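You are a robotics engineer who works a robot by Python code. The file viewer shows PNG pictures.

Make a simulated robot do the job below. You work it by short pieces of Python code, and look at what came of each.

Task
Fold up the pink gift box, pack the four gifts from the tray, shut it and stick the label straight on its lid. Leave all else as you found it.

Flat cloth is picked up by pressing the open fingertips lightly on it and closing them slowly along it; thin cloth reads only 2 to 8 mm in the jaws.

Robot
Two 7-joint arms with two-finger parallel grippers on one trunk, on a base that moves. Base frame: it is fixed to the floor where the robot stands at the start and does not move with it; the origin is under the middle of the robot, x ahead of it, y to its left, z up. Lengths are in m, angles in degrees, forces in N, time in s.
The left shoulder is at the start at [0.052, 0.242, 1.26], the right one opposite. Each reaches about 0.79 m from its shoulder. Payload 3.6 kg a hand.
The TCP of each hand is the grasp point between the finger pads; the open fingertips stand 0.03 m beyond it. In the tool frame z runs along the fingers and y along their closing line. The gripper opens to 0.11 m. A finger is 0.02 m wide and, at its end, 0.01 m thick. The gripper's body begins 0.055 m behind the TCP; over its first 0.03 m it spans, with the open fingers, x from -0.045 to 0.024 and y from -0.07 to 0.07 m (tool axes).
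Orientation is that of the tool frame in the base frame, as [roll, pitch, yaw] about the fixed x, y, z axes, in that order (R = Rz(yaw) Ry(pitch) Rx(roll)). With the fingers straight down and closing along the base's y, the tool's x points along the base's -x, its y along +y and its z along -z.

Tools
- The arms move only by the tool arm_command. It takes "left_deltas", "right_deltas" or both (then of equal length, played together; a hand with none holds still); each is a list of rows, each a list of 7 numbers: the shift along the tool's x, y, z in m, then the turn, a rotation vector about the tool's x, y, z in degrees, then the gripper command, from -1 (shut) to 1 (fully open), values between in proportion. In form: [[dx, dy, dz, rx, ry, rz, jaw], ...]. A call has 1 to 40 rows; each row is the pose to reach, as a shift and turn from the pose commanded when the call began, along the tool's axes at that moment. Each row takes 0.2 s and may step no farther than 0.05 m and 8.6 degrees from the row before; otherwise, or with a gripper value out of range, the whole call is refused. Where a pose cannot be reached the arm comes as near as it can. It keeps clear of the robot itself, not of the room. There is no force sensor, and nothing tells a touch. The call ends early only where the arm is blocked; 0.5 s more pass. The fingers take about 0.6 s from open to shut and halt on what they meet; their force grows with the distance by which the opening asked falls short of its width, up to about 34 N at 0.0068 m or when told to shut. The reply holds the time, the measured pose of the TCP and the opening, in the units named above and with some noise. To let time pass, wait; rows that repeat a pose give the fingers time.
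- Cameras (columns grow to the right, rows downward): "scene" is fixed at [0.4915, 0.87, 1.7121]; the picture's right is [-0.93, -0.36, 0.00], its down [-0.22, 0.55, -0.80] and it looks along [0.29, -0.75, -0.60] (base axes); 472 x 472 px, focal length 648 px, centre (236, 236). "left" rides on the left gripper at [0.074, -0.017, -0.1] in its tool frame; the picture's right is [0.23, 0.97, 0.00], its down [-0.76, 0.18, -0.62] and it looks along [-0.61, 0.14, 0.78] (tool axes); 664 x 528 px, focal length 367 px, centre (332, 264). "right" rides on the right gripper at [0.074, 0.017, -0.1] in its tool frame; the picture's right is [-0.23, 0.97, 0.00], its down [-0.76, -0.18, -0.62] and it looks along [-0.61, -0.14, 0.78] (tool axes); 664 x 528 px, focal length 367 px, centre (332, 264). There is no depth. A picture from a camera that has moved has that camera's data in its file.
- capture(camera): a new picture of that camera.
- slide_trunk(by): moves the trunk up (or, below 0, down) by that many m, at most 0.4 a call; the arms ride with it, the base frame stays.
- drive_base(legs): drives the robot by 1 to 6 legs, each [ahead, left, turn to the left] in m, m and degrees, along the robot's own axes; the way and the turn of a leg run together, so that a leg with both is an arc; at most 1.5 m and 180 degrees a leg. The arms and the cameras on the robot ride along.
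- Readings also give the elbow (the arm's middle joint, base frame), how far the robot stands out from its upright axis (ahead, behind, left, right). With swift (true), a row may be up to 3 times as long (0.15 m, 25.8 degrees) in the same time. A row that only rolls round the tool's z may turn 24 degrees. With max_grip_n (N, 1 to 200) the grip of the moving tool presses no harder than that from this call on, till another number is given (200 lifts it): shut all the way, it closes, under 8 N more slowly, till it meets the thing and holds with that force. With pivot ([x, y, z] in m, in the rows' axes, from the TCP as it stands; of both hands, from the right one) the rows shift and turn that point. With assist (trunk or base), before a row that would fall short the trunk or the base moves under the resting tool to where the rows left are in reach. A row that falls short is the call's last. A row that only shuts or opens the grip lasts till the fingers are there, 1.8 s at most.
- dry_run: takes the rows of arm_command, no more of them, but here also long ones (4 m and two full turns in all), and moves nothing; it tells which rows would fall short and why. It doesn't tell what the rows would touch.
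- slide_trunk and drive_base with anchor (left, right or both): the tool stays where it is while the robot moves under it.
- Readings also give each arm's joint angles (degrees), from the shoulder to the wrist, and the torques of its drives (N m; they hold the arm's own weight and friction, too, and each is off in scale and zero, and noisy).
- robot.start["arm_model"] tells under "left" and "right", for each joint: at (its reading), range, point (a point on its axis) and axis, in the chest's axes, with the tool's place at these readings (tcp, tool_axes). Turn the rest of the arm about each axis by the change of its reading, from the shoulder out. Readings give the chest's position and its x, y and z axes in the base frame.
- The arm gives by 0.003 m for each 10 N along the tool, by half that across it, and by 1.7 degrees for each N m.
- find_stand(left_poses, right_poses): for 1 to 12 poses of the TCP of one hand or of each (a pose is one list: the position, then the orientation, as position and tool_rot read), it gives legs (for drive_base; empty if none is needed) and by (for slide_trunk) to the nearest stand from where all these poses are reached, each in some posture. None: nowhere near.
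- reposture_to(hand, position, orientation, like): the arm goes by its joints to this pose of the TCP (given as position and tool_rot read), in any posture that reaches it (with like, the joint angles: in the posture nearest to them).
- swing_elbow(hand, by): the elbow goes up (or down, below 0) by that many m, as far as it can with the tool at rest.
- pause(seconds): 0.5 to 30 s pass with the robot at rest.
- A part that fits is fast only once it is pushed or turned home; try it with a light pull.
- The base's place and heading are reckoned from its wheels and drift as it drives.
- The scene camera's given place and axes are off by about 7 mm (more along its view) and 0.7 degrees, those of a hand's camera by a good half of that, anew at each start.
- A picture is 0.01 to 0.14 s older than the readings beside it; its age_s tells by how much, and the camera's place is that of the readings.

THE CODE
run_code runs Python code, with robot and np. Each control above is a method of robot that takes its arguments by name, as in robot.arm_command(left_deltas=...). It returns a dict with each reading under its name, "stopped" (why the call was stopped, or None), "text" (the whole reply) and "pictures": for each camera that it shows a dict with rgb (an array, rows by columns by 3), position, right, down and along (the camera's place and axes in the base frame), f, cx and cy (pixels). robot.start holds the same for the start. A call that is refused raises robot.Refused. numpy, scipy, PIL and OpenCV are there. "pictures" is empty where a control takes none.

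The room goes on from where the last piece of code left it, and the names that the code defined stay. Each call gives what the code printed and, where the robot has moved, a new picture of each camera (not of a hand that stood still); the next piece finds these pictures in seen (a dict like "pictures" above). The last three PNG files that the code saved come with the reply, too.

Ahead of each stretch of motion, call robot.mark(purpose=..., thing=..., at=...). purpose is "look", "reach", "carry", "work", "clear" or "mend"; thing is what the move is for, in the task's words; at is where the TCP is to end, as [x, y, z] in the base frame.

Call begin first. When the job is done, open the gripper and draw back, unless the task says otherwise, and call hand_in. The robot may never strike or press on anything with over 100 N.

Request:
begin()

```text
The code runs in /workdir/runs/start0.
time_s: 0.0
left_position: [0.481, 0.1869, 1.0127]
left_tool_rot: [180.0, 0.0, -180.0]
left_opening: 0.1099
left_joint angles: [75.2, 38.3, -73.1, 98.6, 115.5, -118.8, 97.5]
left_joint torques: [15.86, 0.87, 6.74, 1.84, 0.01, 0.14, -0.16]
left_elbow: [0.3021, 0.4154, 1.1782]
right_position: [0.3894, -0.1317, 1.0812]
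right_tool_rot: [180.0, 0.0, 180.0]
right_opening: 0.1099
right_joint angles: [108.0, 37.3, -102.5, 119.1, -112.8, 97.3, -129.5]
right_joint torques: [13.74, -1.14, 6.01, -1.35, 0.07, 0.01, 0.11]
right_elbow: [0.3136, -0.4087, 1.3127]
trunk travel left (down, up): [-0.375, 0.388]
robot x, y, heading: [-0.0015, 0.0034, -0.0]
stands out: [0.536, 0.271, 0.486, 0.474]
chest position: [0.0323, -0.0003, 1.2617]
chest axes: [[0.996, 0.0, -0.0892], [0.0, 1.0, 0.0], [0.0892, 0.0, 0.996]]
at 0 s; pictures: scene, right, left
```

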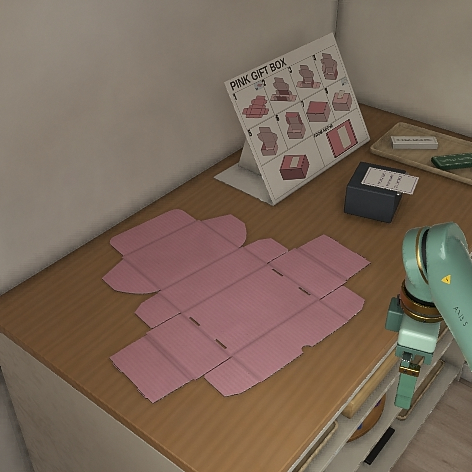

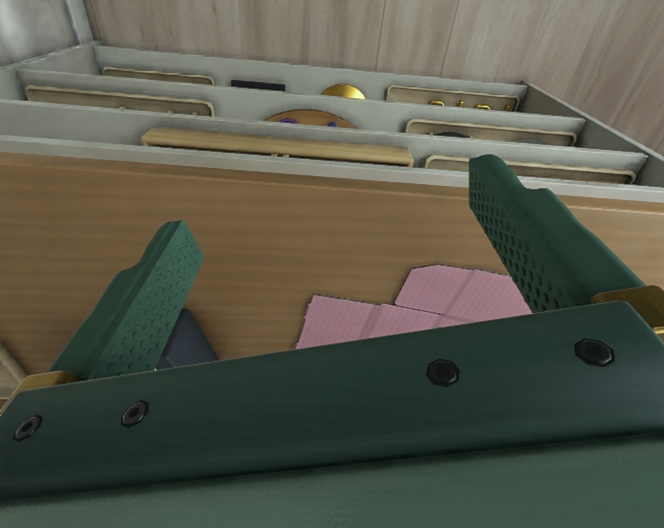

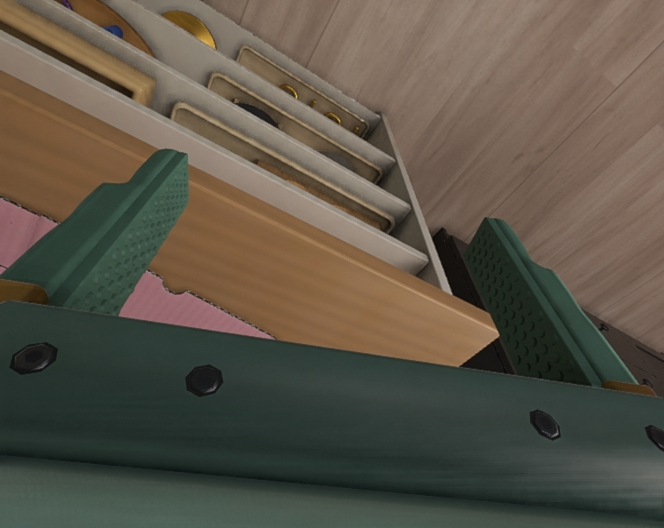

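```python
from PIL import Image
import cv2
print(robot.start.keys())
P=robot.start['pictures']
for k,v in P.items():
    print(k,{a:b for a,b in v.items() if a!='rgb'})
print(robot.start['arm_model'])
im=Image.fromarray(P['scene']['rgb'])
im.resize((1416,1416),Image.LANCZOS).save('scene_big.png')
im.crop((205,20,385,220)).resize((1260,1400),Image.LANCZOS).save('card.png')
print(robot.start['text'])
```

```text
dict_keys(['stopped', 'text', 'time_s', 'left_position', 'left_tool_rot', 'left_opening', 'left_joint angles', 'left_joint torques', 'left_elbow', 'right_position', 'right_tool_rot', 'right_opening', 'right_joint angles', 'right_joint torques', 'right_elbow', 'trunk travel left (down, up)', 'robot x, y, heading', 'stands out', 'chest position', 'chest axes', 'pictures', 'arm_model'])
scene {'position': array([0.4915, 0.87  , 1.7121]), 'right': array([-0.9317, -0.3633,  0.    ]), 'down': array([-0.2162,  0.5545, -0.8036]), 'along': array([ 0.292 , -0.7487, -0.5952]), 'f': 648.4, 'cx': 236.0, 'cy': 236.0, 'age_s': 0.07}
right {'position': array([ 0.3158, -0.1142,  1.1816]), 'right': array([0.2259, 0.9742, 0.0011]), 'down': array([ 0.7618, -0.1773,  0.6231]), 'along': array([ 0.6071, -0.14  , -0.7821]), 'f': 366.6, 'cx': 332.0, 'cy': 264.0, 'age_s': 0.03}
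left {'position': array([0.4084, 0.1699, 1.114 ]), 'right': array([-2.286e-01,  9.735e-01,  3.000e-04]), 'down': array([0.7604, 0.1783, 0.6245]), 'along': array([ 0.6079,  0.143 , -0.7811]), 'f': 366.6, 'cx': 332.0, 'cy': 264.0, 'age_s': 0.046}
{'left': {'at': [75.22, 38.32, -73.06, 98.64, 115.47, -118.81, 97.47], 'range': [[-66.0, 170.0], [-23.0, 147.0], [-147.0, 147.0], [2.0, 144.0], [-164.0, 164.0], [-164.0, 164.0], [-172.0, 172.0]], 'point': [[0.0193, 0.1737, 0.0002], [0.0193, 0.2417, 0.0002], [0.0904, 0.2997, -0.0185], [0.2749, 0.4132, -0.0583], [0.3482, 0.3509, -0.0488], [0.4513, 0.1873, -0.0176], [0.4562, 0.1873, -0.0724]], 'axis': [[0.0, -1.0, 0.0], [0.2546, 0.0, 0.967], [-0.7587, -0.62, 0.1998], [-0.0689, -0.2286, -0.9711], [-0.5264, 0.8352, -0.1593], [-0.9001, 0.1118, 0.4211], [-0.0898, 0.0003, 0.996]], 'slides': [False, False, False, False, False, False, False], 'tcp': [0.4683, 0.1873, -0.2068], 'tool_axes': [[-0.996, -0.001, -0.0897], [-0.001, 1.0, -0.0004], [0.0898, -0.0003, -0.996]]}, 'right': {'at': [107.97, 37.27, -102.5, 119.06, -112.79, 97.27, -129.47], 'range': [[-66.0, 170.0], [-23.0, 147.0], [-147.0, 147.0], [2.0, 144.0], [-164.0, 164.0], [-164.0, 164.0], [-172.0, 172.0]], 'point': [[0.0193, -0.1737, 0.0002], [0.0193, -0.2417, 0.0002], [0.0902, -0.2984, 0.0232], [0.2738, -0.408, 0.0763], [0.3188, -0.3227, 0.0693], [0.3545, -0.1321, 0.042], [0.3594, -0.1321, -0.0128]], 'axis': [[0.0, -1.0, 0.0], [0.309, 0.0, -0.951], [0.7568, -0.6056, 0.2459], [-0.1771, 0.1722, 0.969], [0.1823, 0.9733, -0.1396], [-0.6215, 0.5503, -0.5575], [0.0888, 0.0, -0.9961]], 'slides': [False, False, False, False, False, False, False], 'tcp': [0.3714, -0.1321, -0.1473], 'tool_axes': [[-0.9961, -0.0002, -0.0888], [-0.0002, 1.0, 0.0], [0.0888, 0.0, -0.9961]]}}
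time_s: 0.0
left_position: [0.481, 0.1869, 1.0127]
left_tool_rot: [180.0, 0.0, -180.0]
left_opening: 0.1099
left_joint angles: [75.2, 38.3, -73.1, 98.6, 115.5, -118.8, 97.5]
left_joint torques: [15.86, 0.87, 6.74, 1.84, 0.01, 0.14, -0.16]
left_elbow: [0.3021, 0.4154, 1.1782]
right_position: [0.3894, -0.1317, 1.0812]
right_tool_rot: [180.0, 0.0, 180.0]
right_opening: 0.1099
right_joint angles: [108.0, 37.3, -102.5, 119.1, -112.8, 97.3, -129.5]
right_joint torques: [13.74, -1.14, 6.01, -1.35, 0.07, 0.01, 0.11]
right_elbow: [0.3136, -0.4087, 1.3127]
trunk travel left (down, up): [-0.375, 0.388]
robot x, y, heading: [-0.0015, 0.0034, -0.0]
stands out: [0.536, 0.271, 0.486, 0.474]
chest position: [0.0323, -0.0003, 1.2617]
chest axes: [[0.996, 0.0, -0.0892], [0.0, 1.0, 0.0], [0.0892, 0.0, 0.996]]
at 0 s; pictures: scene_big.png, card.png
```

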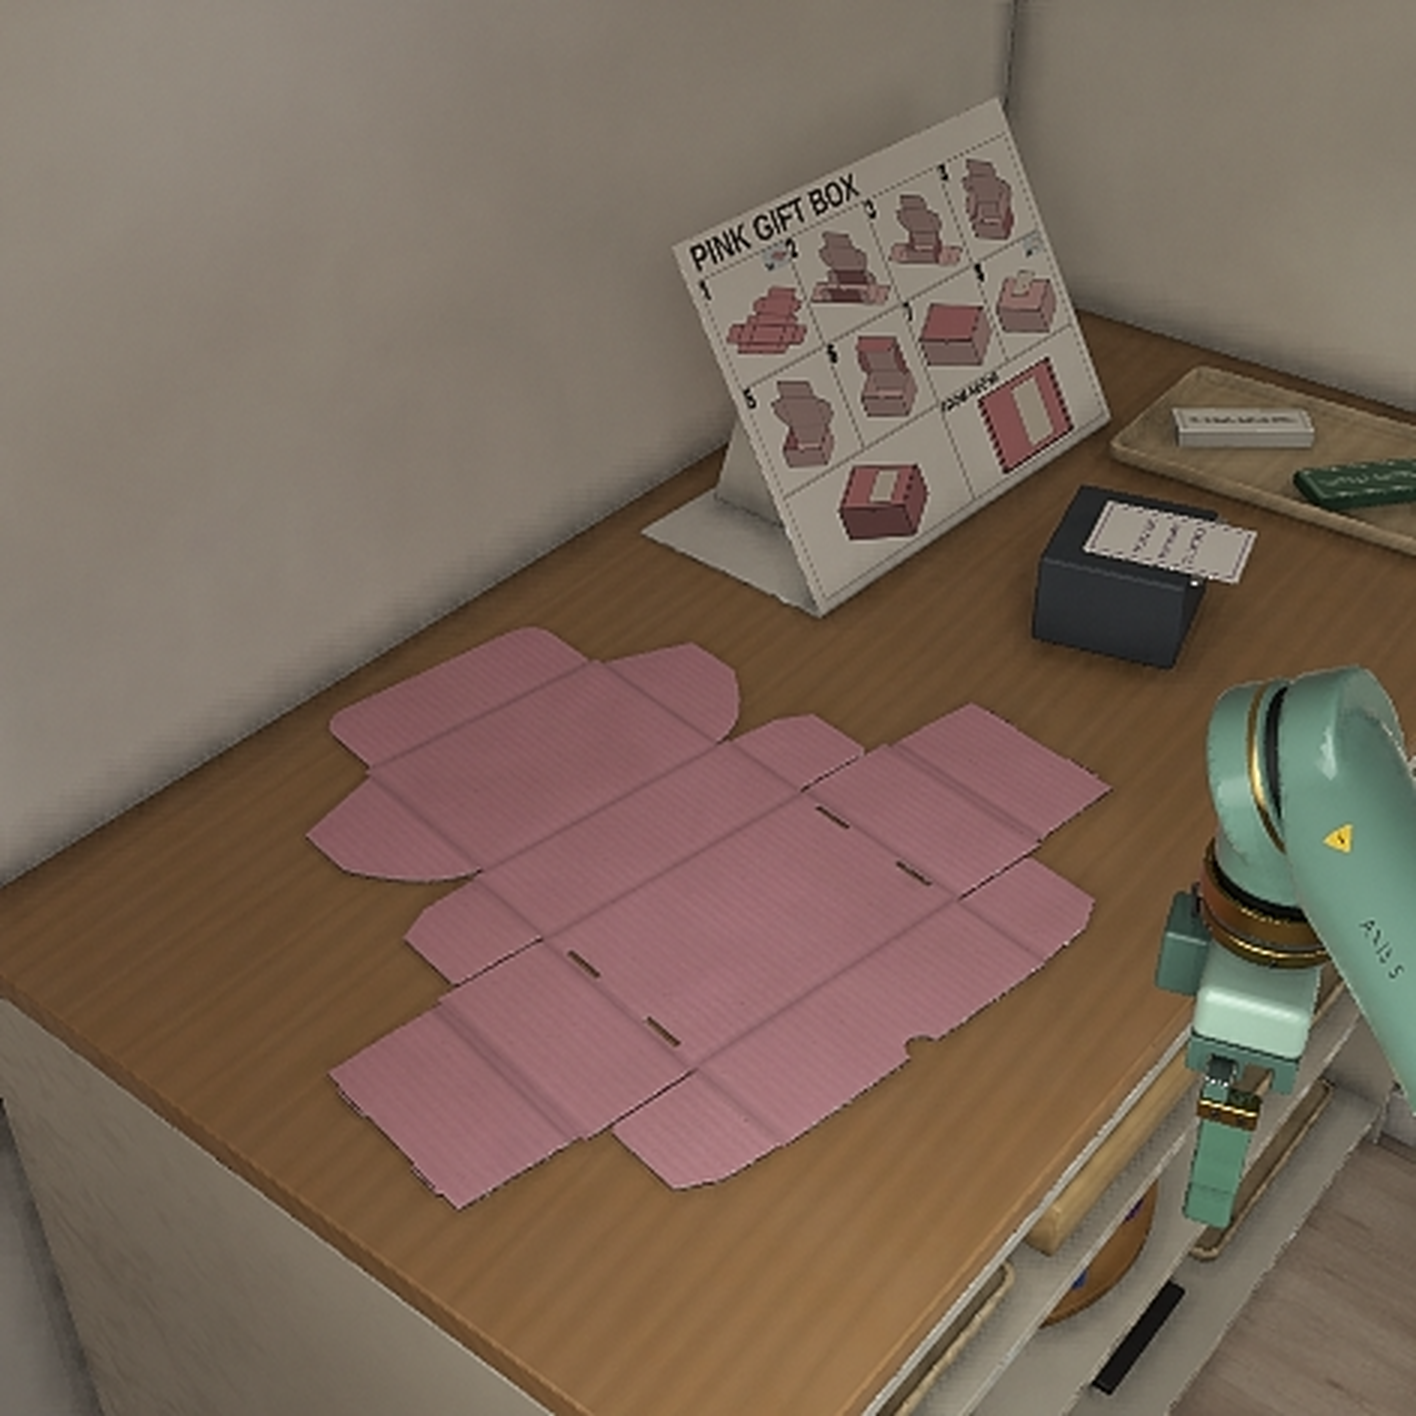

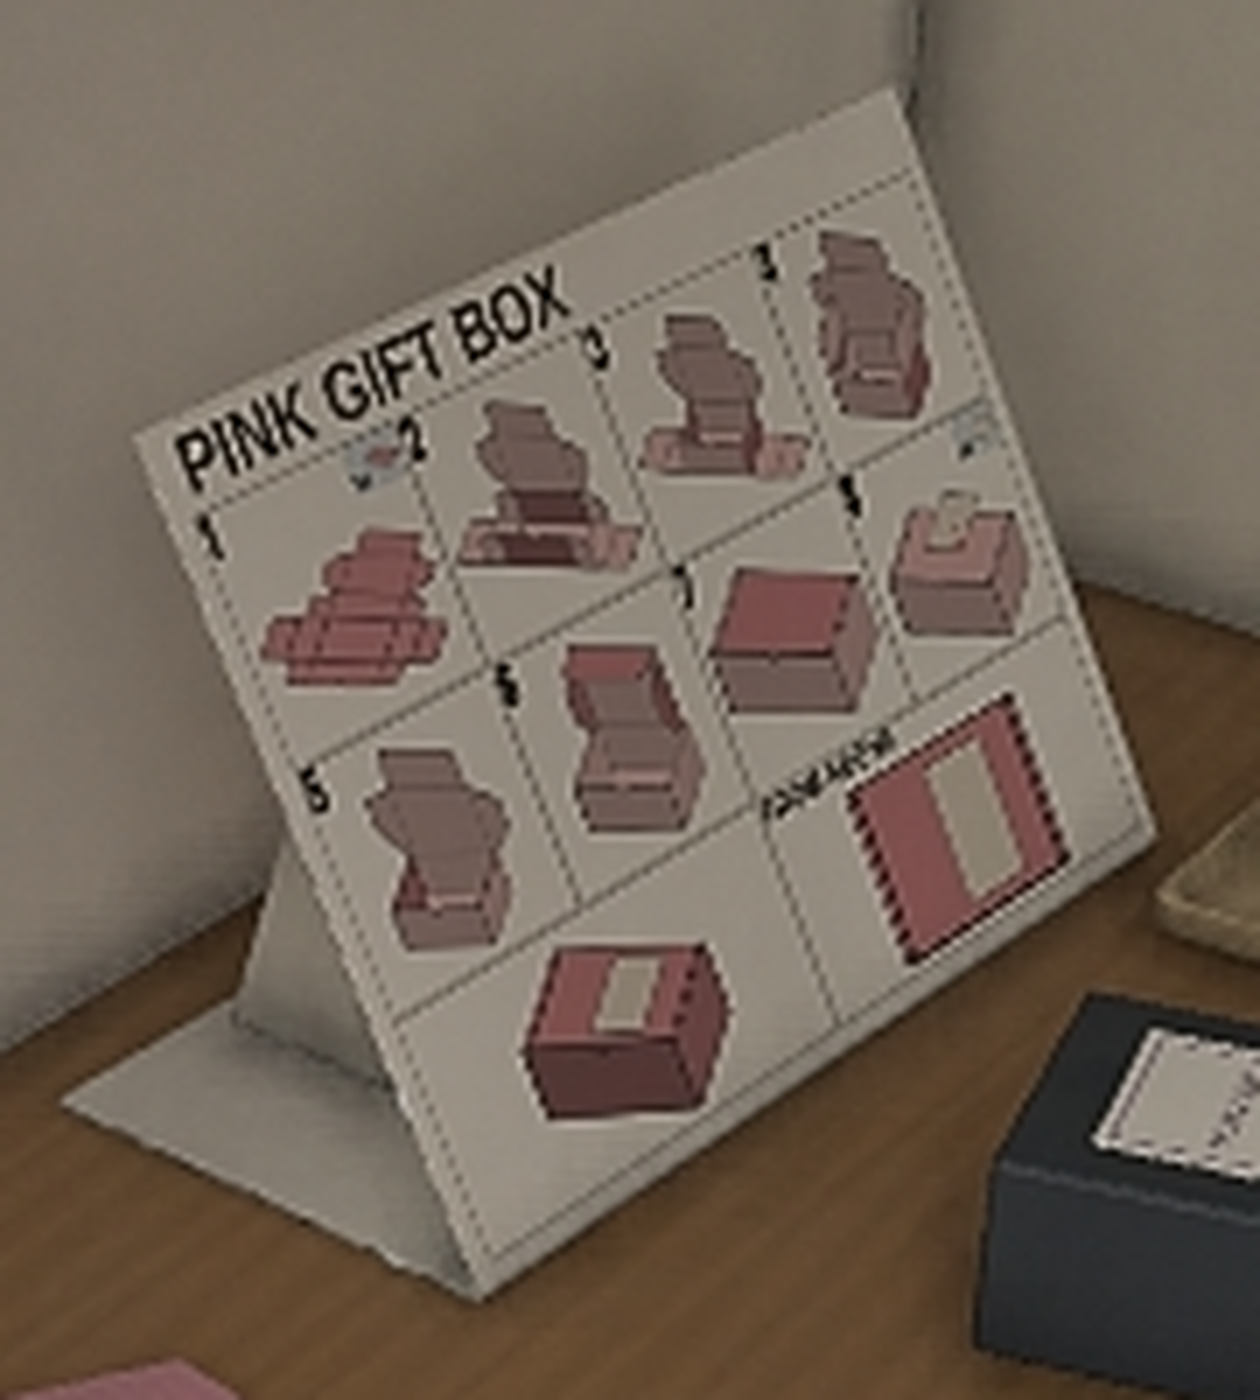

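```python
from scipy.spatial.transform import Rotation as Rot
def ray(c,u,v):
    d=np.array(c['along'])+np.array(c['right'])*(u-c['cx'])/c['f']+np.array(c['down'])*(v-c['cy'])/c['f']
    return np.array(c['position']),d/np.linalg.norm(d)
def tri(obs):
    A=np.zeros((3,3));b=np.zeros(3)
    rs=[ray(*o) for o in obs]
    for p,d in rs:
        M=np.eye(3)-np.outer(d,d);A+=M;b+=M@p
    x=np.linalg.solve(A,b)
    return x,[round(float(np.linalg.norm(np.cross(x-p,d))),4) for p,d in rs]
def onz(c,u,v,z):
    p,d=ray(c,u,v);return p+d*(z-p[2])/d[2]
def proj(c,X):
    X=np.asarray(X,float)-np.array(c['position'])
    z=X@np.array(c['along'])
    return np.stack([c['cx']+c['f']*(X@np.array(c['right']))/z,c['cy']+c['f']*(X@np.array(c['down']))/z],-1)
def crop(c,box,s,name,grid=0):
    im=Image.fromarray(c['rgb']).crop(box).resize(((box[2]-box[0])*s,(box[3]-box[1])*s),Image.BICUBIC)
    a=np.array(im)
    if grid:
        for x in range((box[0]//grid+1)*grid,box[2],grid):
            cv2.line(a,((x-box[0])*s,0),((x-box[0])*s,12),(255,255,0),1);cv2.putText(a,str(x),((x-box[0])*s+2,24),0,0.4,(255,255,0),1)
        for y in range((box[1]//grid+1)*grid,box[3],grid):
            cv2.line(a,(0,(y-box[1])*s),(12,(y-box[1])*s),(255,255,0),1);cv2.putText(a,str(y),(14,(y-box[1])*s+4),0,0.4,(255,255,0),1)
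    Image.fromarray(a).save(name)
S0=P['scene'];R0=P['right'];L0=P['left']
print(tri([(S0,1110/3,790/3),(R0,314,295)]))
print(tri([(S0,920/3,1040/3),(L0,177,293)]))
print(tri([(S0,1032/3,857/3),(R0,395,303)]))
print(tri([(S0,1093/3,900/3),(R0,412,269)]))
crop(R0,(280,240,560,370),5,'r.png',20)
crop(L0,(0,180,300,360),5,'l.png',20)
crop(S0,(95,195,380,410),5,'s.png',20)
```

```text
(array([ 0.61052326, -0.20592534,  0.8619375 ]), [0.0044, 0.0044])
(array([0.66437744, 0.08246782, 0.87428521]), [0.0049, 0.0049])
(array([ 0.64290216, -0.11252452,  0.865631  ]), [0.0048, 0.0048])
(array([ 0.59587191, -0.08732622,  0.8640324 ]), [0.0052, 0.0052])
at 0 s; pictures: r.png, l.png, s.png
```

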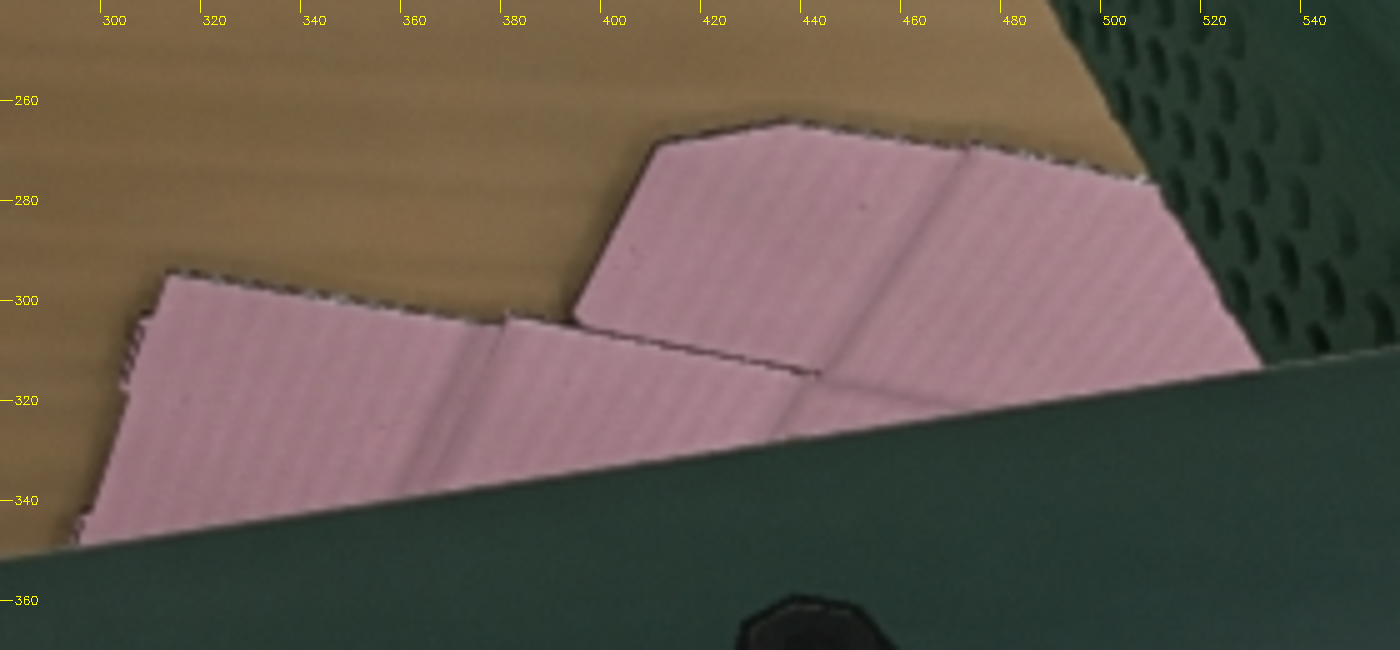

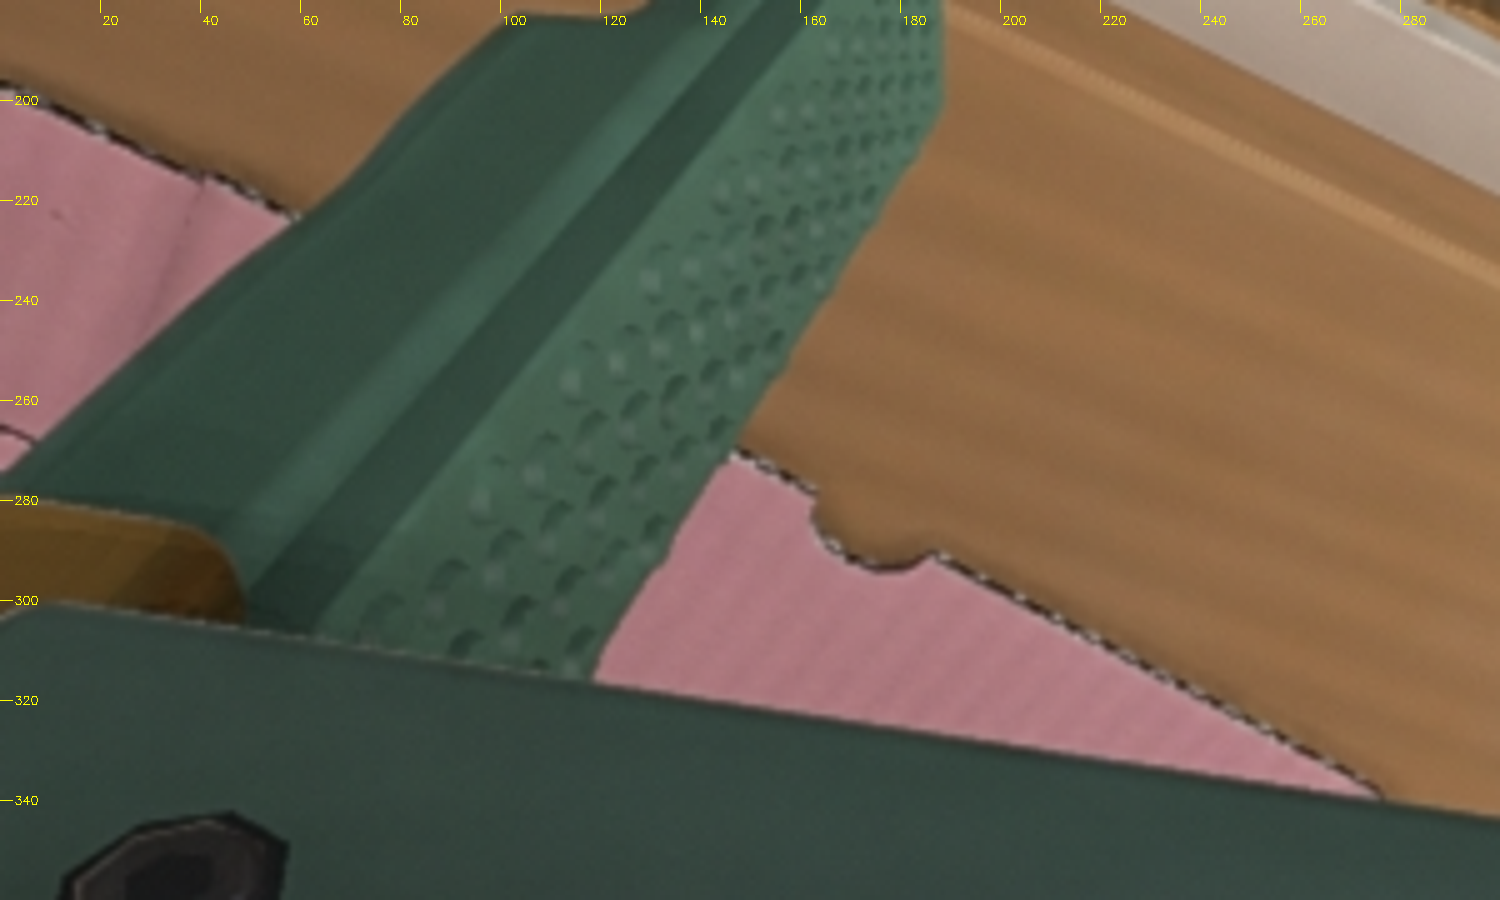

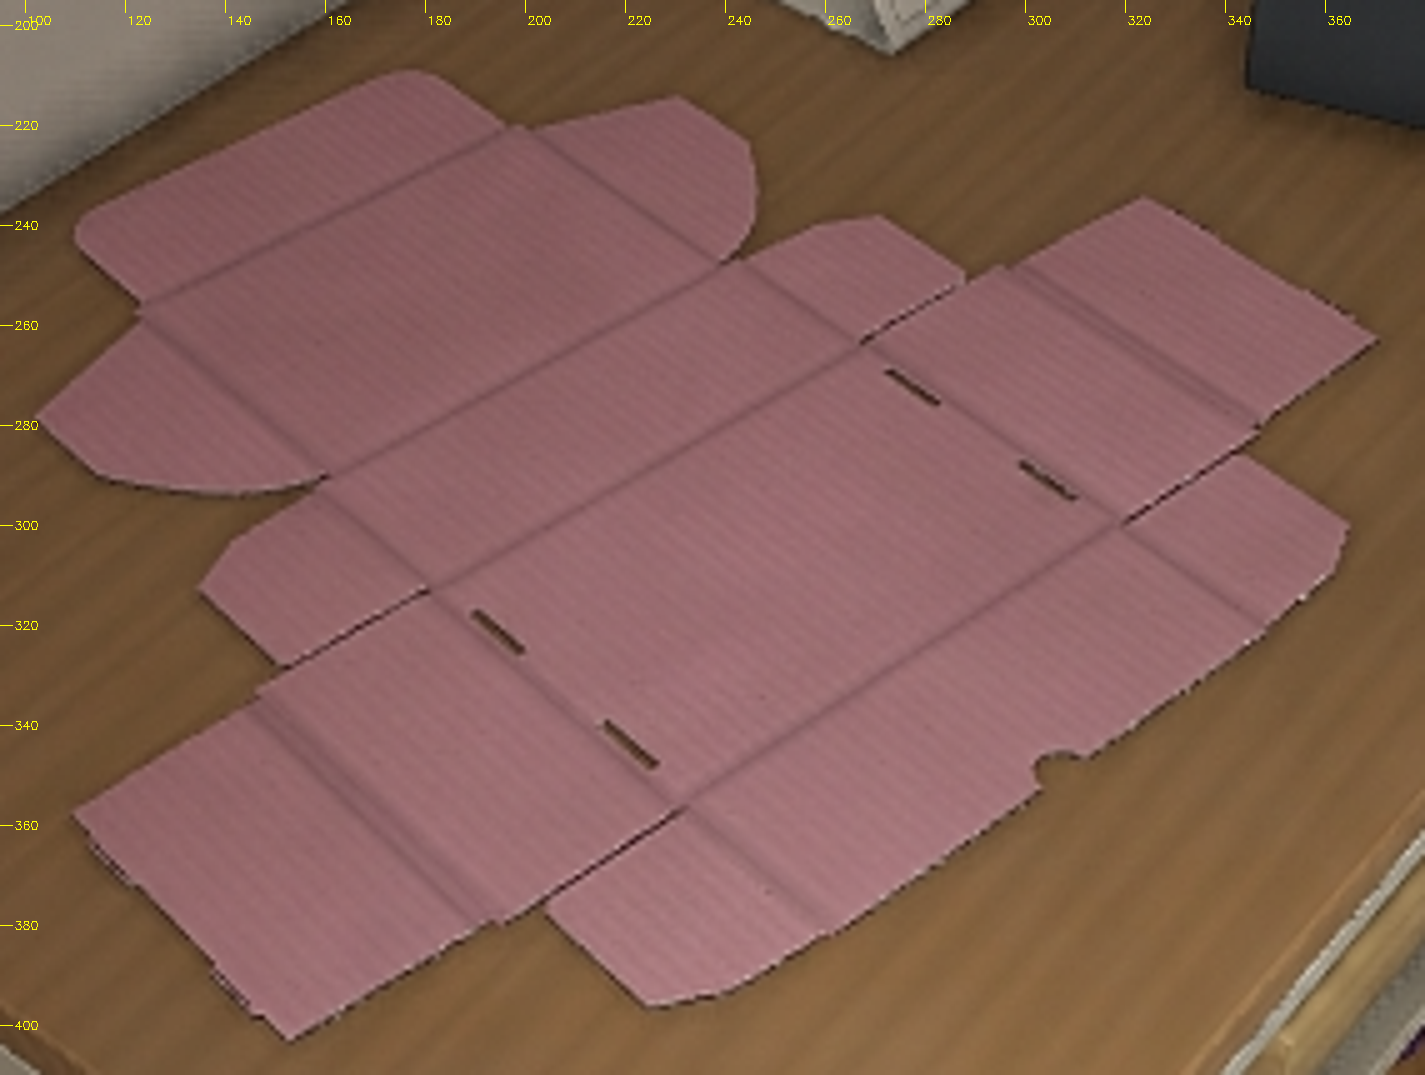

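```python
def cap(cam,n=1):
    cs=[robot.capture(camera=cam)['pictures'][cam] for i in range(n)]
    c=dict(cs[-1]);c['rgb']=np.mean([k['rgb'].astype(float) for k in cs],0).round().astype(np.uint8);return c
def ortho(c,z,xr,yr,res=0.0005,name=None,grid=0.05):
    # image: up=+x, left=+y
    xs=np.arange(xr[1],xr[0],-res);ys=np.arange(yr[1],yr[0],-res)
    X,Y=np.meshgrid(xs,ys,indexing='ij')
    uv=proj(c,np.stack([X,Y,np.full_like(X,z)],-1))
    a=cv2.remap(c['rgb'],(uv[...,0]-0.5).astype(np.float32),(uv[...,1]-0.5).astype(np.float32),cv2.INTER_CUBIC)
    raw=a.copy()
    if grid:
        for x in np.arange(np.ceil(xr[0]/grid)*grid,xr[1],grid):
            r=int(round((xr[1]-x)/res));cv2.putText(a,'%.2f'%x,(2,r-2),0,0.45,(255,255,0),1)
            for y in np.arange(np.ceil(yr[0]/grid)*grid,yr[1],grid):
                cc=int(round((yr[1]-y)/res));cv2.drawMarker(a,(cc,r),(255,255,0),cv2.MARKER_CROSS,7,1)
        for y in np.arange(np.ceil(yr[0]/grid)*grid,yr[1],grid):
            cc=int(round((yr[1]-y)/res));cv2.putText(a,'%.2f'%y,(cc+2,12),0,0.45,(255,255,0),1)
    if name: Image.fromarray(a).save(name)
    return raw
S1=cap('scene',6)
ortho(S1,0.865,(0.45,1.25),(-0.8,0.55),0.001,'o.png')
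ortho(S1,0.865,(0.55,1.15),(-0.28,0.42),0.0005,'o2.png')
print(robot.pause.__doc__)
```

```text
None
at 0 s; pictures: o.png, o2.png
```

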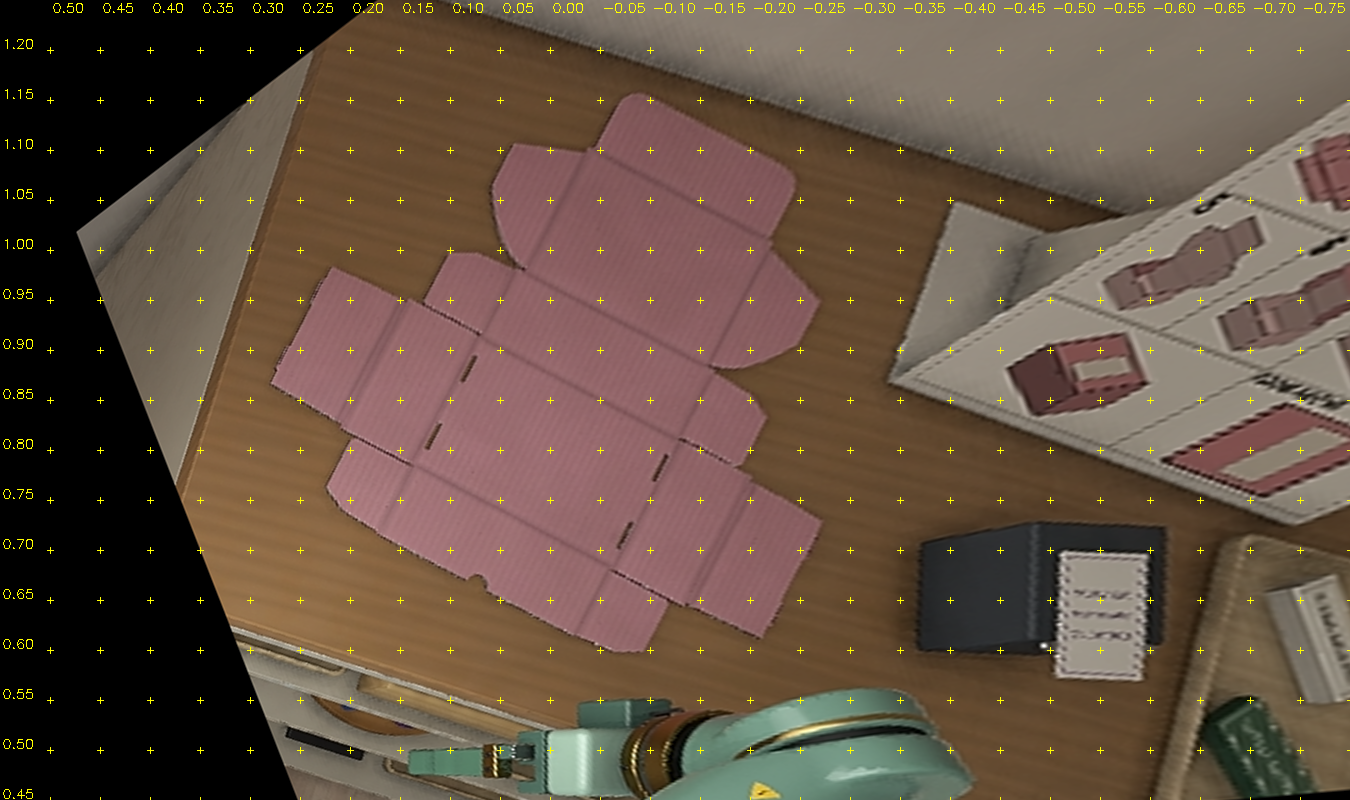

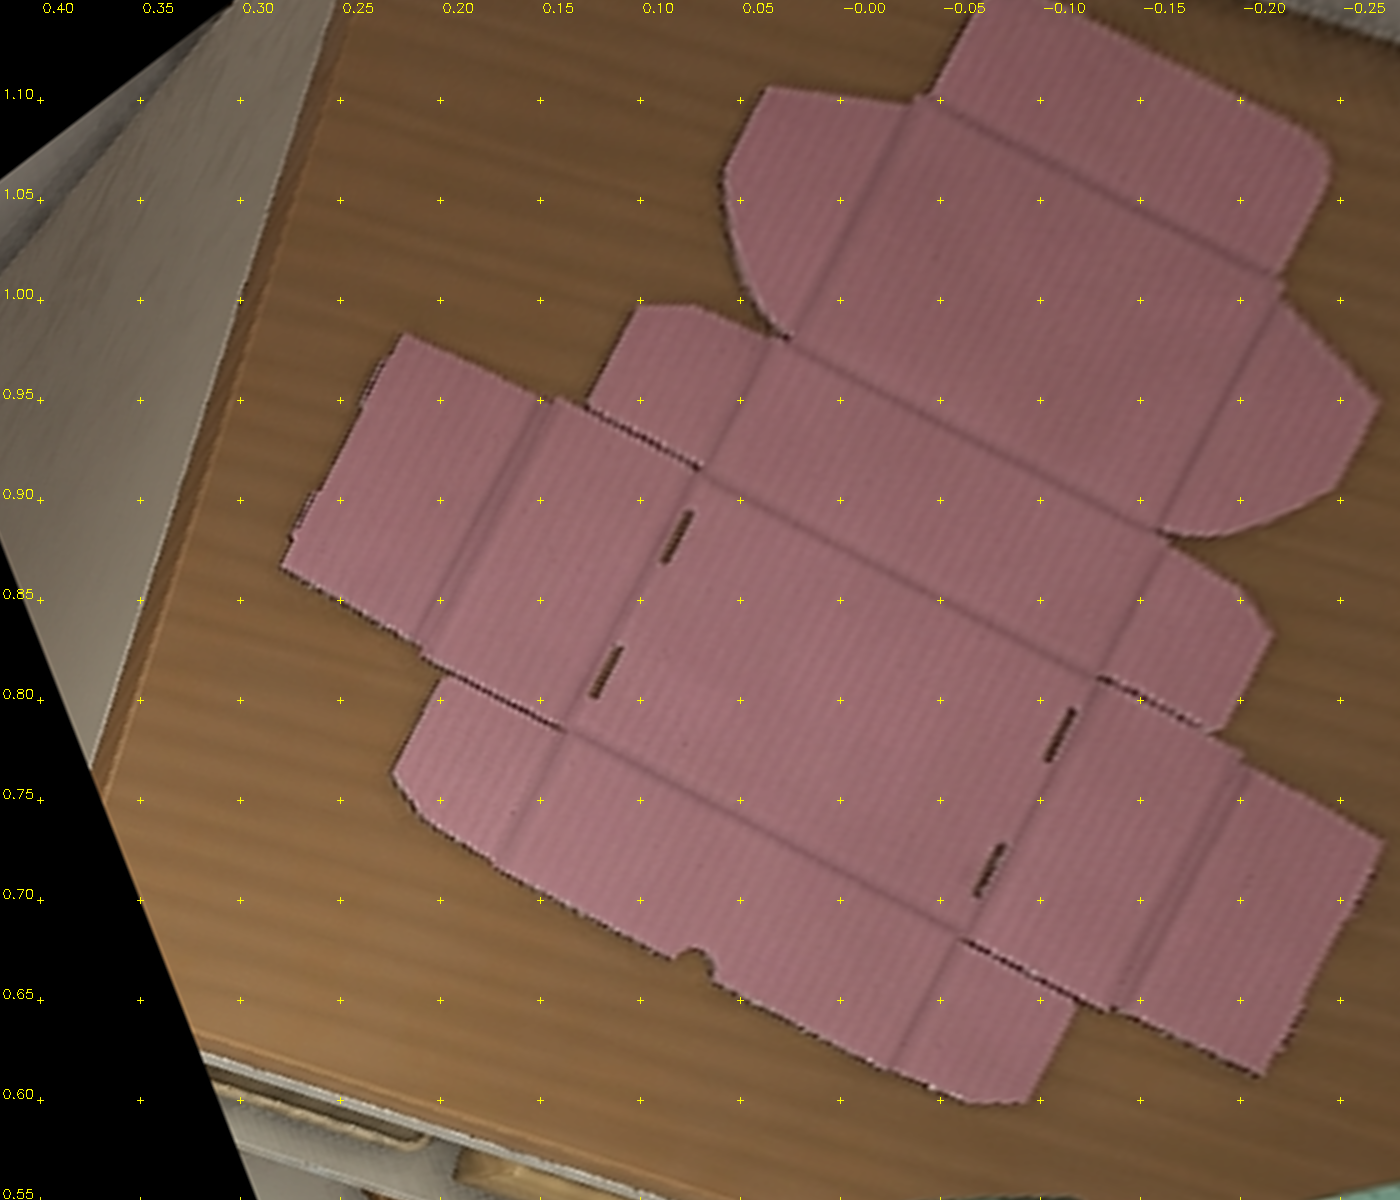

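```python
print([m for m in dir(robot) if not m.startswith('_')])
def rpy(R): return Rot.from_matrix(R).as_euler('xyz',degrees=True)
def Rm(e): return Rot.from_euler('xyz',e,degrees=True).as_matrix()
for x in [0.7,0.8,0.9,1.0]:
    r=robot.find_stand(left_poses=[[x,0.05,0.897,180,0,180]],right_poses=[[x,-0.15,0.897,180,0,180]])
    print(x,r['text'])
r=robot.dry_run(left_deltas=[[-0.15,-0.1,0.11,0,0,0,1]]);print(r['text'])
r=robot.dry_run(left_deltas=[[-0.25,-0.1,0.11,0,0,0,1]]);print(r['text'])
```

```text
['Refused', 'start']
0.7 legs: [[0.15, 0.0, 0.0]]
by: -0.2
0.8 legs: [[0.3, 0.0, 0.0]]
by: -0.1
0.9 legs: [[0.3, 0.075, 0.0]]
by: -0.2
1.0 legs: None
by: None
left hand would fall short: row 1 (row 1: the arm is stretched; short by 0.024 m and 0.0 degrees; the last pose is in reach with the trunk moved by -0.15 m; with assist the robot looks for a place from which the rows are in reach)
left hand would fall short: row 1 (row 1: the arm is stretched; short by 0.116 m and 0.0 degrees; the last pose is in reach with the trunk moved by -0.3 m; with assist the robot looks for a place from which the rows are in reach)
at 0 s; pictures: scene
```

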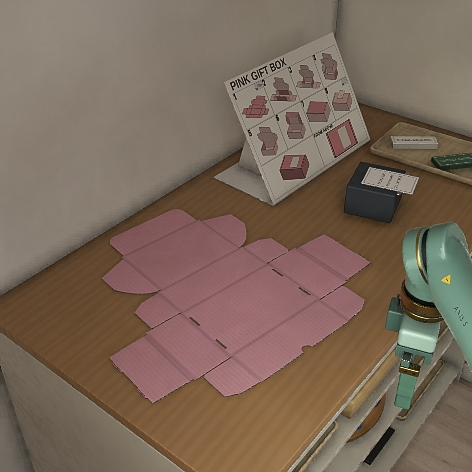

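```python
for p in [(0.95,0.0),(0.9,0.0),(0.85,0),(0.5,1.0),(0.5,1.3),(-0.9,0),(-1.2,0),(0.6,-0.7),(0.45,-0.9),(0.92,-0.2),(1.0,0.1),(1.0,0.5),(1.2,0.7)]:
    r=robot.find_stand(left_poses=[[p[0],p[1],0.897,180,0,180]])
    r2=robot.find_stand(right_poses=[[p[0],p[1],0.897,180,0,180]])
    print(p,r['text'].replace('\n',' '),'|',r2['text'].replace('\n',' '))
AM=robot.start['arm_model']
def fk_chest(h,q,full=False):
    m=AM[h];R=np.eye(3);t=np.zeros(3);pts=[];axs=[]
    for i in range(7):
        a=np.array(m['axis'][i]);a=a/np.linalg.norm(a);p=np.array(m['point'][i])
        pts.append(R@p+t);axs.append(R@a)
        Ri=Rot.from_rotvec(a*np.radians(q[i]-m['at'][i])).as_matrix()
        t=R@(p-Ri@p)+t;R=R@Ri
    T=np.array(m['tool_axes']).T
    pos=R@np.array(m['tcp'])+t;Rt=R@T
    return (pos,Rt,np.array(pts),np.array(axs)) if full else (pos,Rt)
C=np.array(robot.start['chest axes']).T;cp=np.array(robot.start['chest position'])
for h in ['left','right']:
    p,R,pts,axs=fk_chest(h,robot.start[h+'_joint angles'],True)
    print(cp+C@p,np.round(C@R,3));print(np.linalg.norm(pts[3]-pts[1]),np.linalg.norm(pts[5]-pts[3]),np.linalg.norm(p-pts[5]))
```

```text
(0.95, 0.0) legs: [[0.3, -0.075, 0.0], [0.0, 0.0, -30.0]] by: -0.1 | legs: [[0.3, 0.15, 0.0], [0.0, 0.0, 15.0]] by: -0.2
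(0.9, 0.0) legs: [[0.3, -0.075, 0.0], [0.0, 0.0, -15.0]] by: -0.1 | legs: [[0.3, 0.225, 0.0]] by: -0.2
(0.85, 0) legs: [[0.3, -0.15, 0.0], [0.0, 0.0, -15.0]] by: 0.0 | legs: [[0.3, 0.15, 0.0]] by: -0.1
(0.5, 1.0) legs: [[0.225, 0.375, 0.0]] by: 0.0 | legs: [[0.3, 0.825, 0.0]] by: 0.0
(0.5, 1.3) legs: [[0.225, 0.675, 0.0]] by: 0.0 | legs: [[0.3, 1.125, 0.0]] by: 0.0
(-0.9, 0) legs: [[-0.525, -0.15, 0.0]] by: 0.0 | legs: [[-0.45, 0.15, 0.0], [0.0, 0.0, -15.0]] by: 0.0
(-1.2, 0) legs: [[-0.525, -0.15, 0.0], [0.0, 0.0, 90.0]] by: 0.0 | legs: [[-0.525, -0.15, 0.0], [0.0, 0.0, -90.0]] by: -0.1
(0.6, -0.7) legs: [[0.075, -0.375, 0.0], [0.0, 0.0, -60.0]] by: -0.1 | legs: [[0.225, -0.15, 0.0]] by: 0.0
(0.45, -0.9) legs: [[0.075, -0.375, 0.0], [0.0, 0.0, -90.0]] by: -0.1 | legs: [[0.15, -0.3, 0.0]] by: 0.0
(0.92, -0.2) legs: [[0.3, -0.15, 0.0], [0.0, 0.0, -30.0]] by: -0.1 | legs: [[0.3, 0.0, 0.0], [0.0, 0.0, 15.0]] by: -0.1
(1.0, 0.1) legs: [[0.3, 0.075, 0.0], [0.0, 0.0, -30.0]] by: -0.2 | legs: [[0.3, 0.15, 0.0], [0.0, 0.0, 30.0]] by: -0.2
(1.0, 0.5) legs: [[0.375, 0.3, 0.0], [0.0, 0.0, -15.0]] by: -0.2 | legs: [[0.45, 0.525, 0.0]] by: -0.2
(1.2, 0.7) legs: [[0.675, 0.675, 0.0]] by: -0.2 | legs: [[0.675, 0.675, 0.0]] by: -0.2
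[0.48009798 0.18693335 1.01354509] [[-1.    -0.002 -0.001]
 [-0.002  1.    -0.   ]
 [ 0.001 -0.    -1.   ]]
0.31331431503699303 0.28948965414993755 0.1899622067712933
[ 0.38898523 -0.13258521  1.08202319] [[-1.    -0.001 -0.   ]
 [-0.001  1.    -0.   ]
 [ 0.    -0.    -1.   ]]
0.31339615504980284 0.289499204885403 0.1900528873761195
at 0 s; pictures: scene
```

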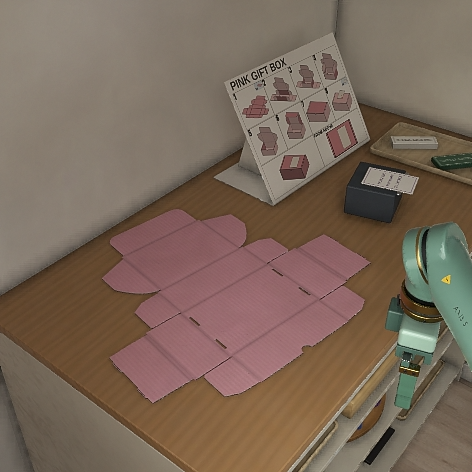

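```python
L1=cap('left',4);R1=cap('right',4)
a=ortho(L1,0.865,(0.35,0.8),(-0.6,0.5),0.001,'ol.png')
b=ortho(R1,0.865,(0.35,0.8),(-0.6,0.5),0.001,'or.png')
Image.fromarray(np.vstack([np.array(Image.open('ol.png')),np.array(Image.open('or.png'))])).save('o.png')
crop(S1,(370,270,472,420),9,'g.png',20)
import os;os.remove('ol.png');os.remove('or.png')
```

```text
at 0 s; pictures: o.png, g.png
```

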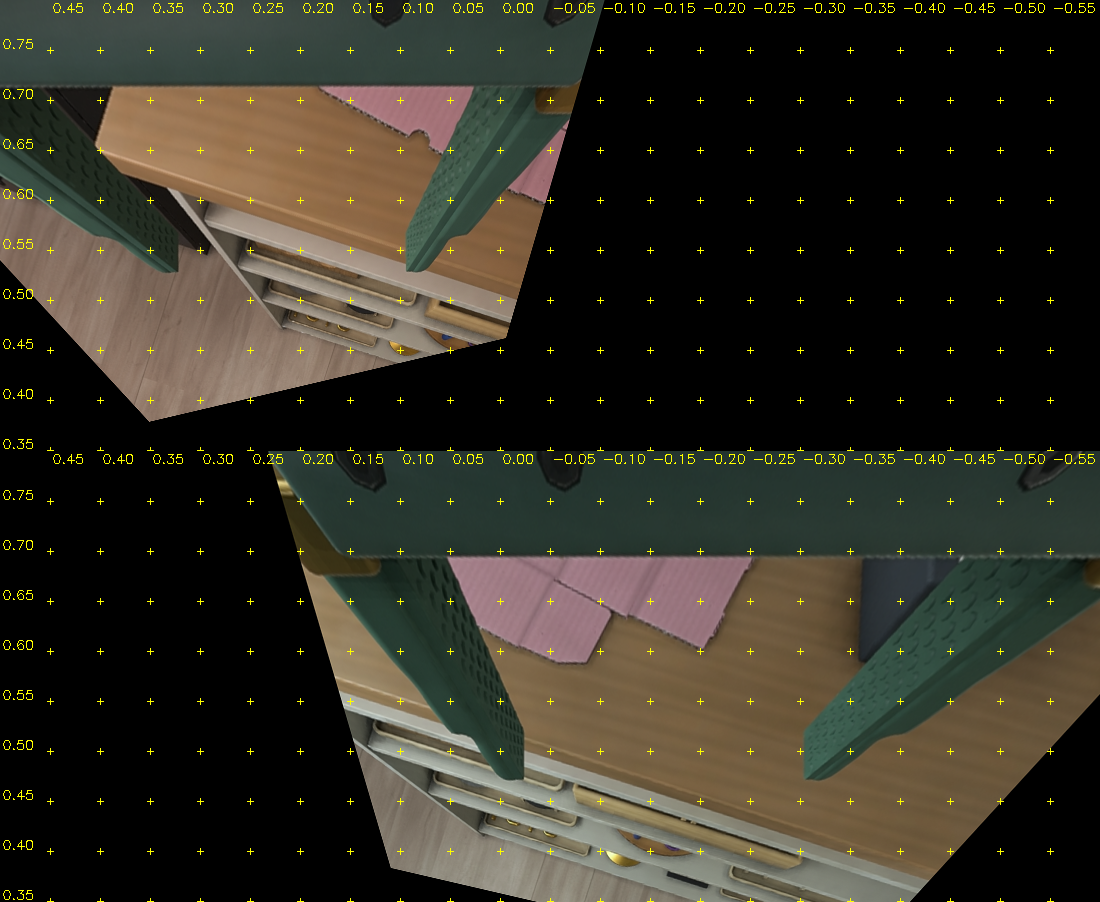

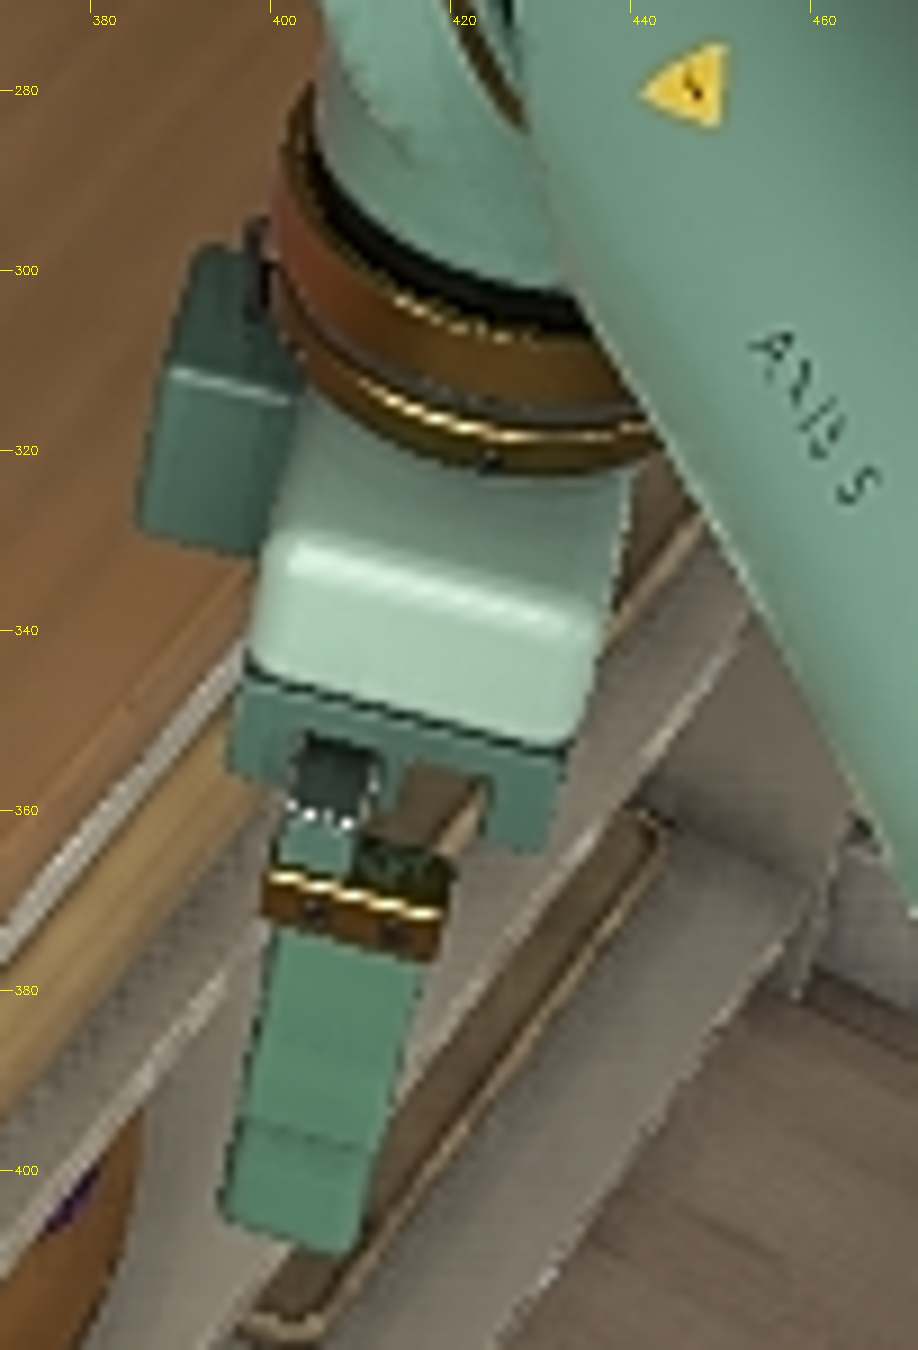

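```python
TH=np.radians(-17.0)
RT=Rot.from_euler('z',TH).as_matrix()   # table axes (n,t,z) in base frame
def W(n,t,z): return RT@np.array([n,t,z],float)
def Tn(p): return RT.T@np.asarray(p,float)
robot.mark(purpose='reach',thing='pink gift box',at=W(0.678,0.428,1.013).round(3).tolist())
r=robot.drive_base(legs=[[0.233,0.207,-17.0]])
print(r['text']);last=r
```

```text
time_s: 3.8
left_position: [0.7738, 0.2198, 1.0127]
left_tool_rot: [-179.9, 0.1, 164.2]
left_opening: 0.1099
left_joint angles: [75.2, 38.3, -73.1, 98.6, 115.4, -118.8, 97.4]
left_joint torques: [15.6, 1.22, 6.72, 1.46, 0.03, 0.19, -0.18]
left_elbow: [0.6637, 0.4828, 1.1802]
right_position: [0.5993, -0.0631, 1.0822]
right_tool_rot: [179.9, 0.0, 164.2]
right_opening: 0.1099
right_joint angles: [108.0, 37.2, -102.5, 119.0, -112.8, 97.3, -129.5]
right_joint torques: [13.7, -0.82, 6.01, -1.37, 0.09, 0.04, 0.08]
right_elbow: [0.4532, -0.3097, 1.3118]
trunk travel left (down, up): [-0.375, 0.388]
robot x, y, heading: [0.2626, 0.1686, -15.9]
stands out: [0.536, 0.326, 0.485, 0.474]
chest position: [0.2928, 0.16, 1.2612]
chest axes: [[0.9585, -0.2706, -0.0895], [0.2717, 0.9624, -0.0001], [0.0862, -0.0242, 0.996]]
at 4 s; pictures: scene, right, left
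```

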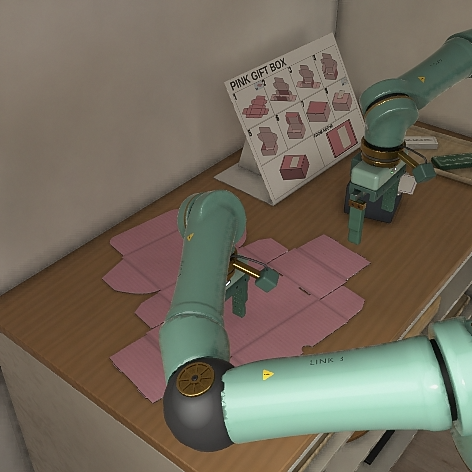

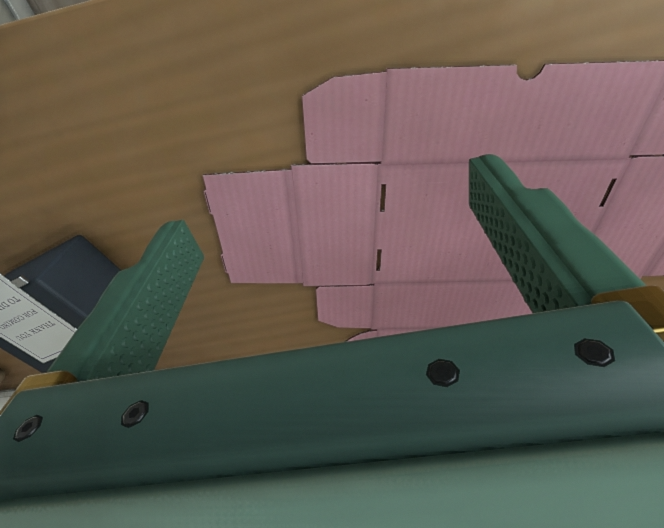

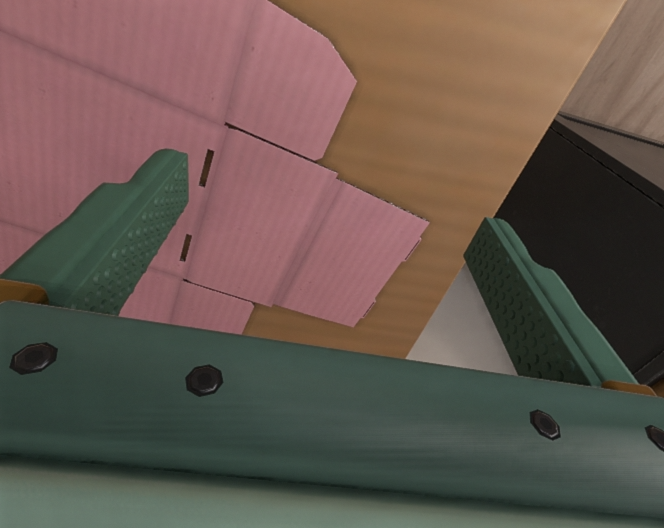

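```python
L2=cap('left',5);R2=cap('right',5);S2=cap('scene',5)
crop(R2,(190,50,430,350),5,'r.png',20)
crop(L2,(160,0,440,345),4,'l.png',20)
crop(R2,(480,50,664,290),5,'r2.png',20)
```

```text
at 4 s; pictures: r.png, l.png, r2.png
```

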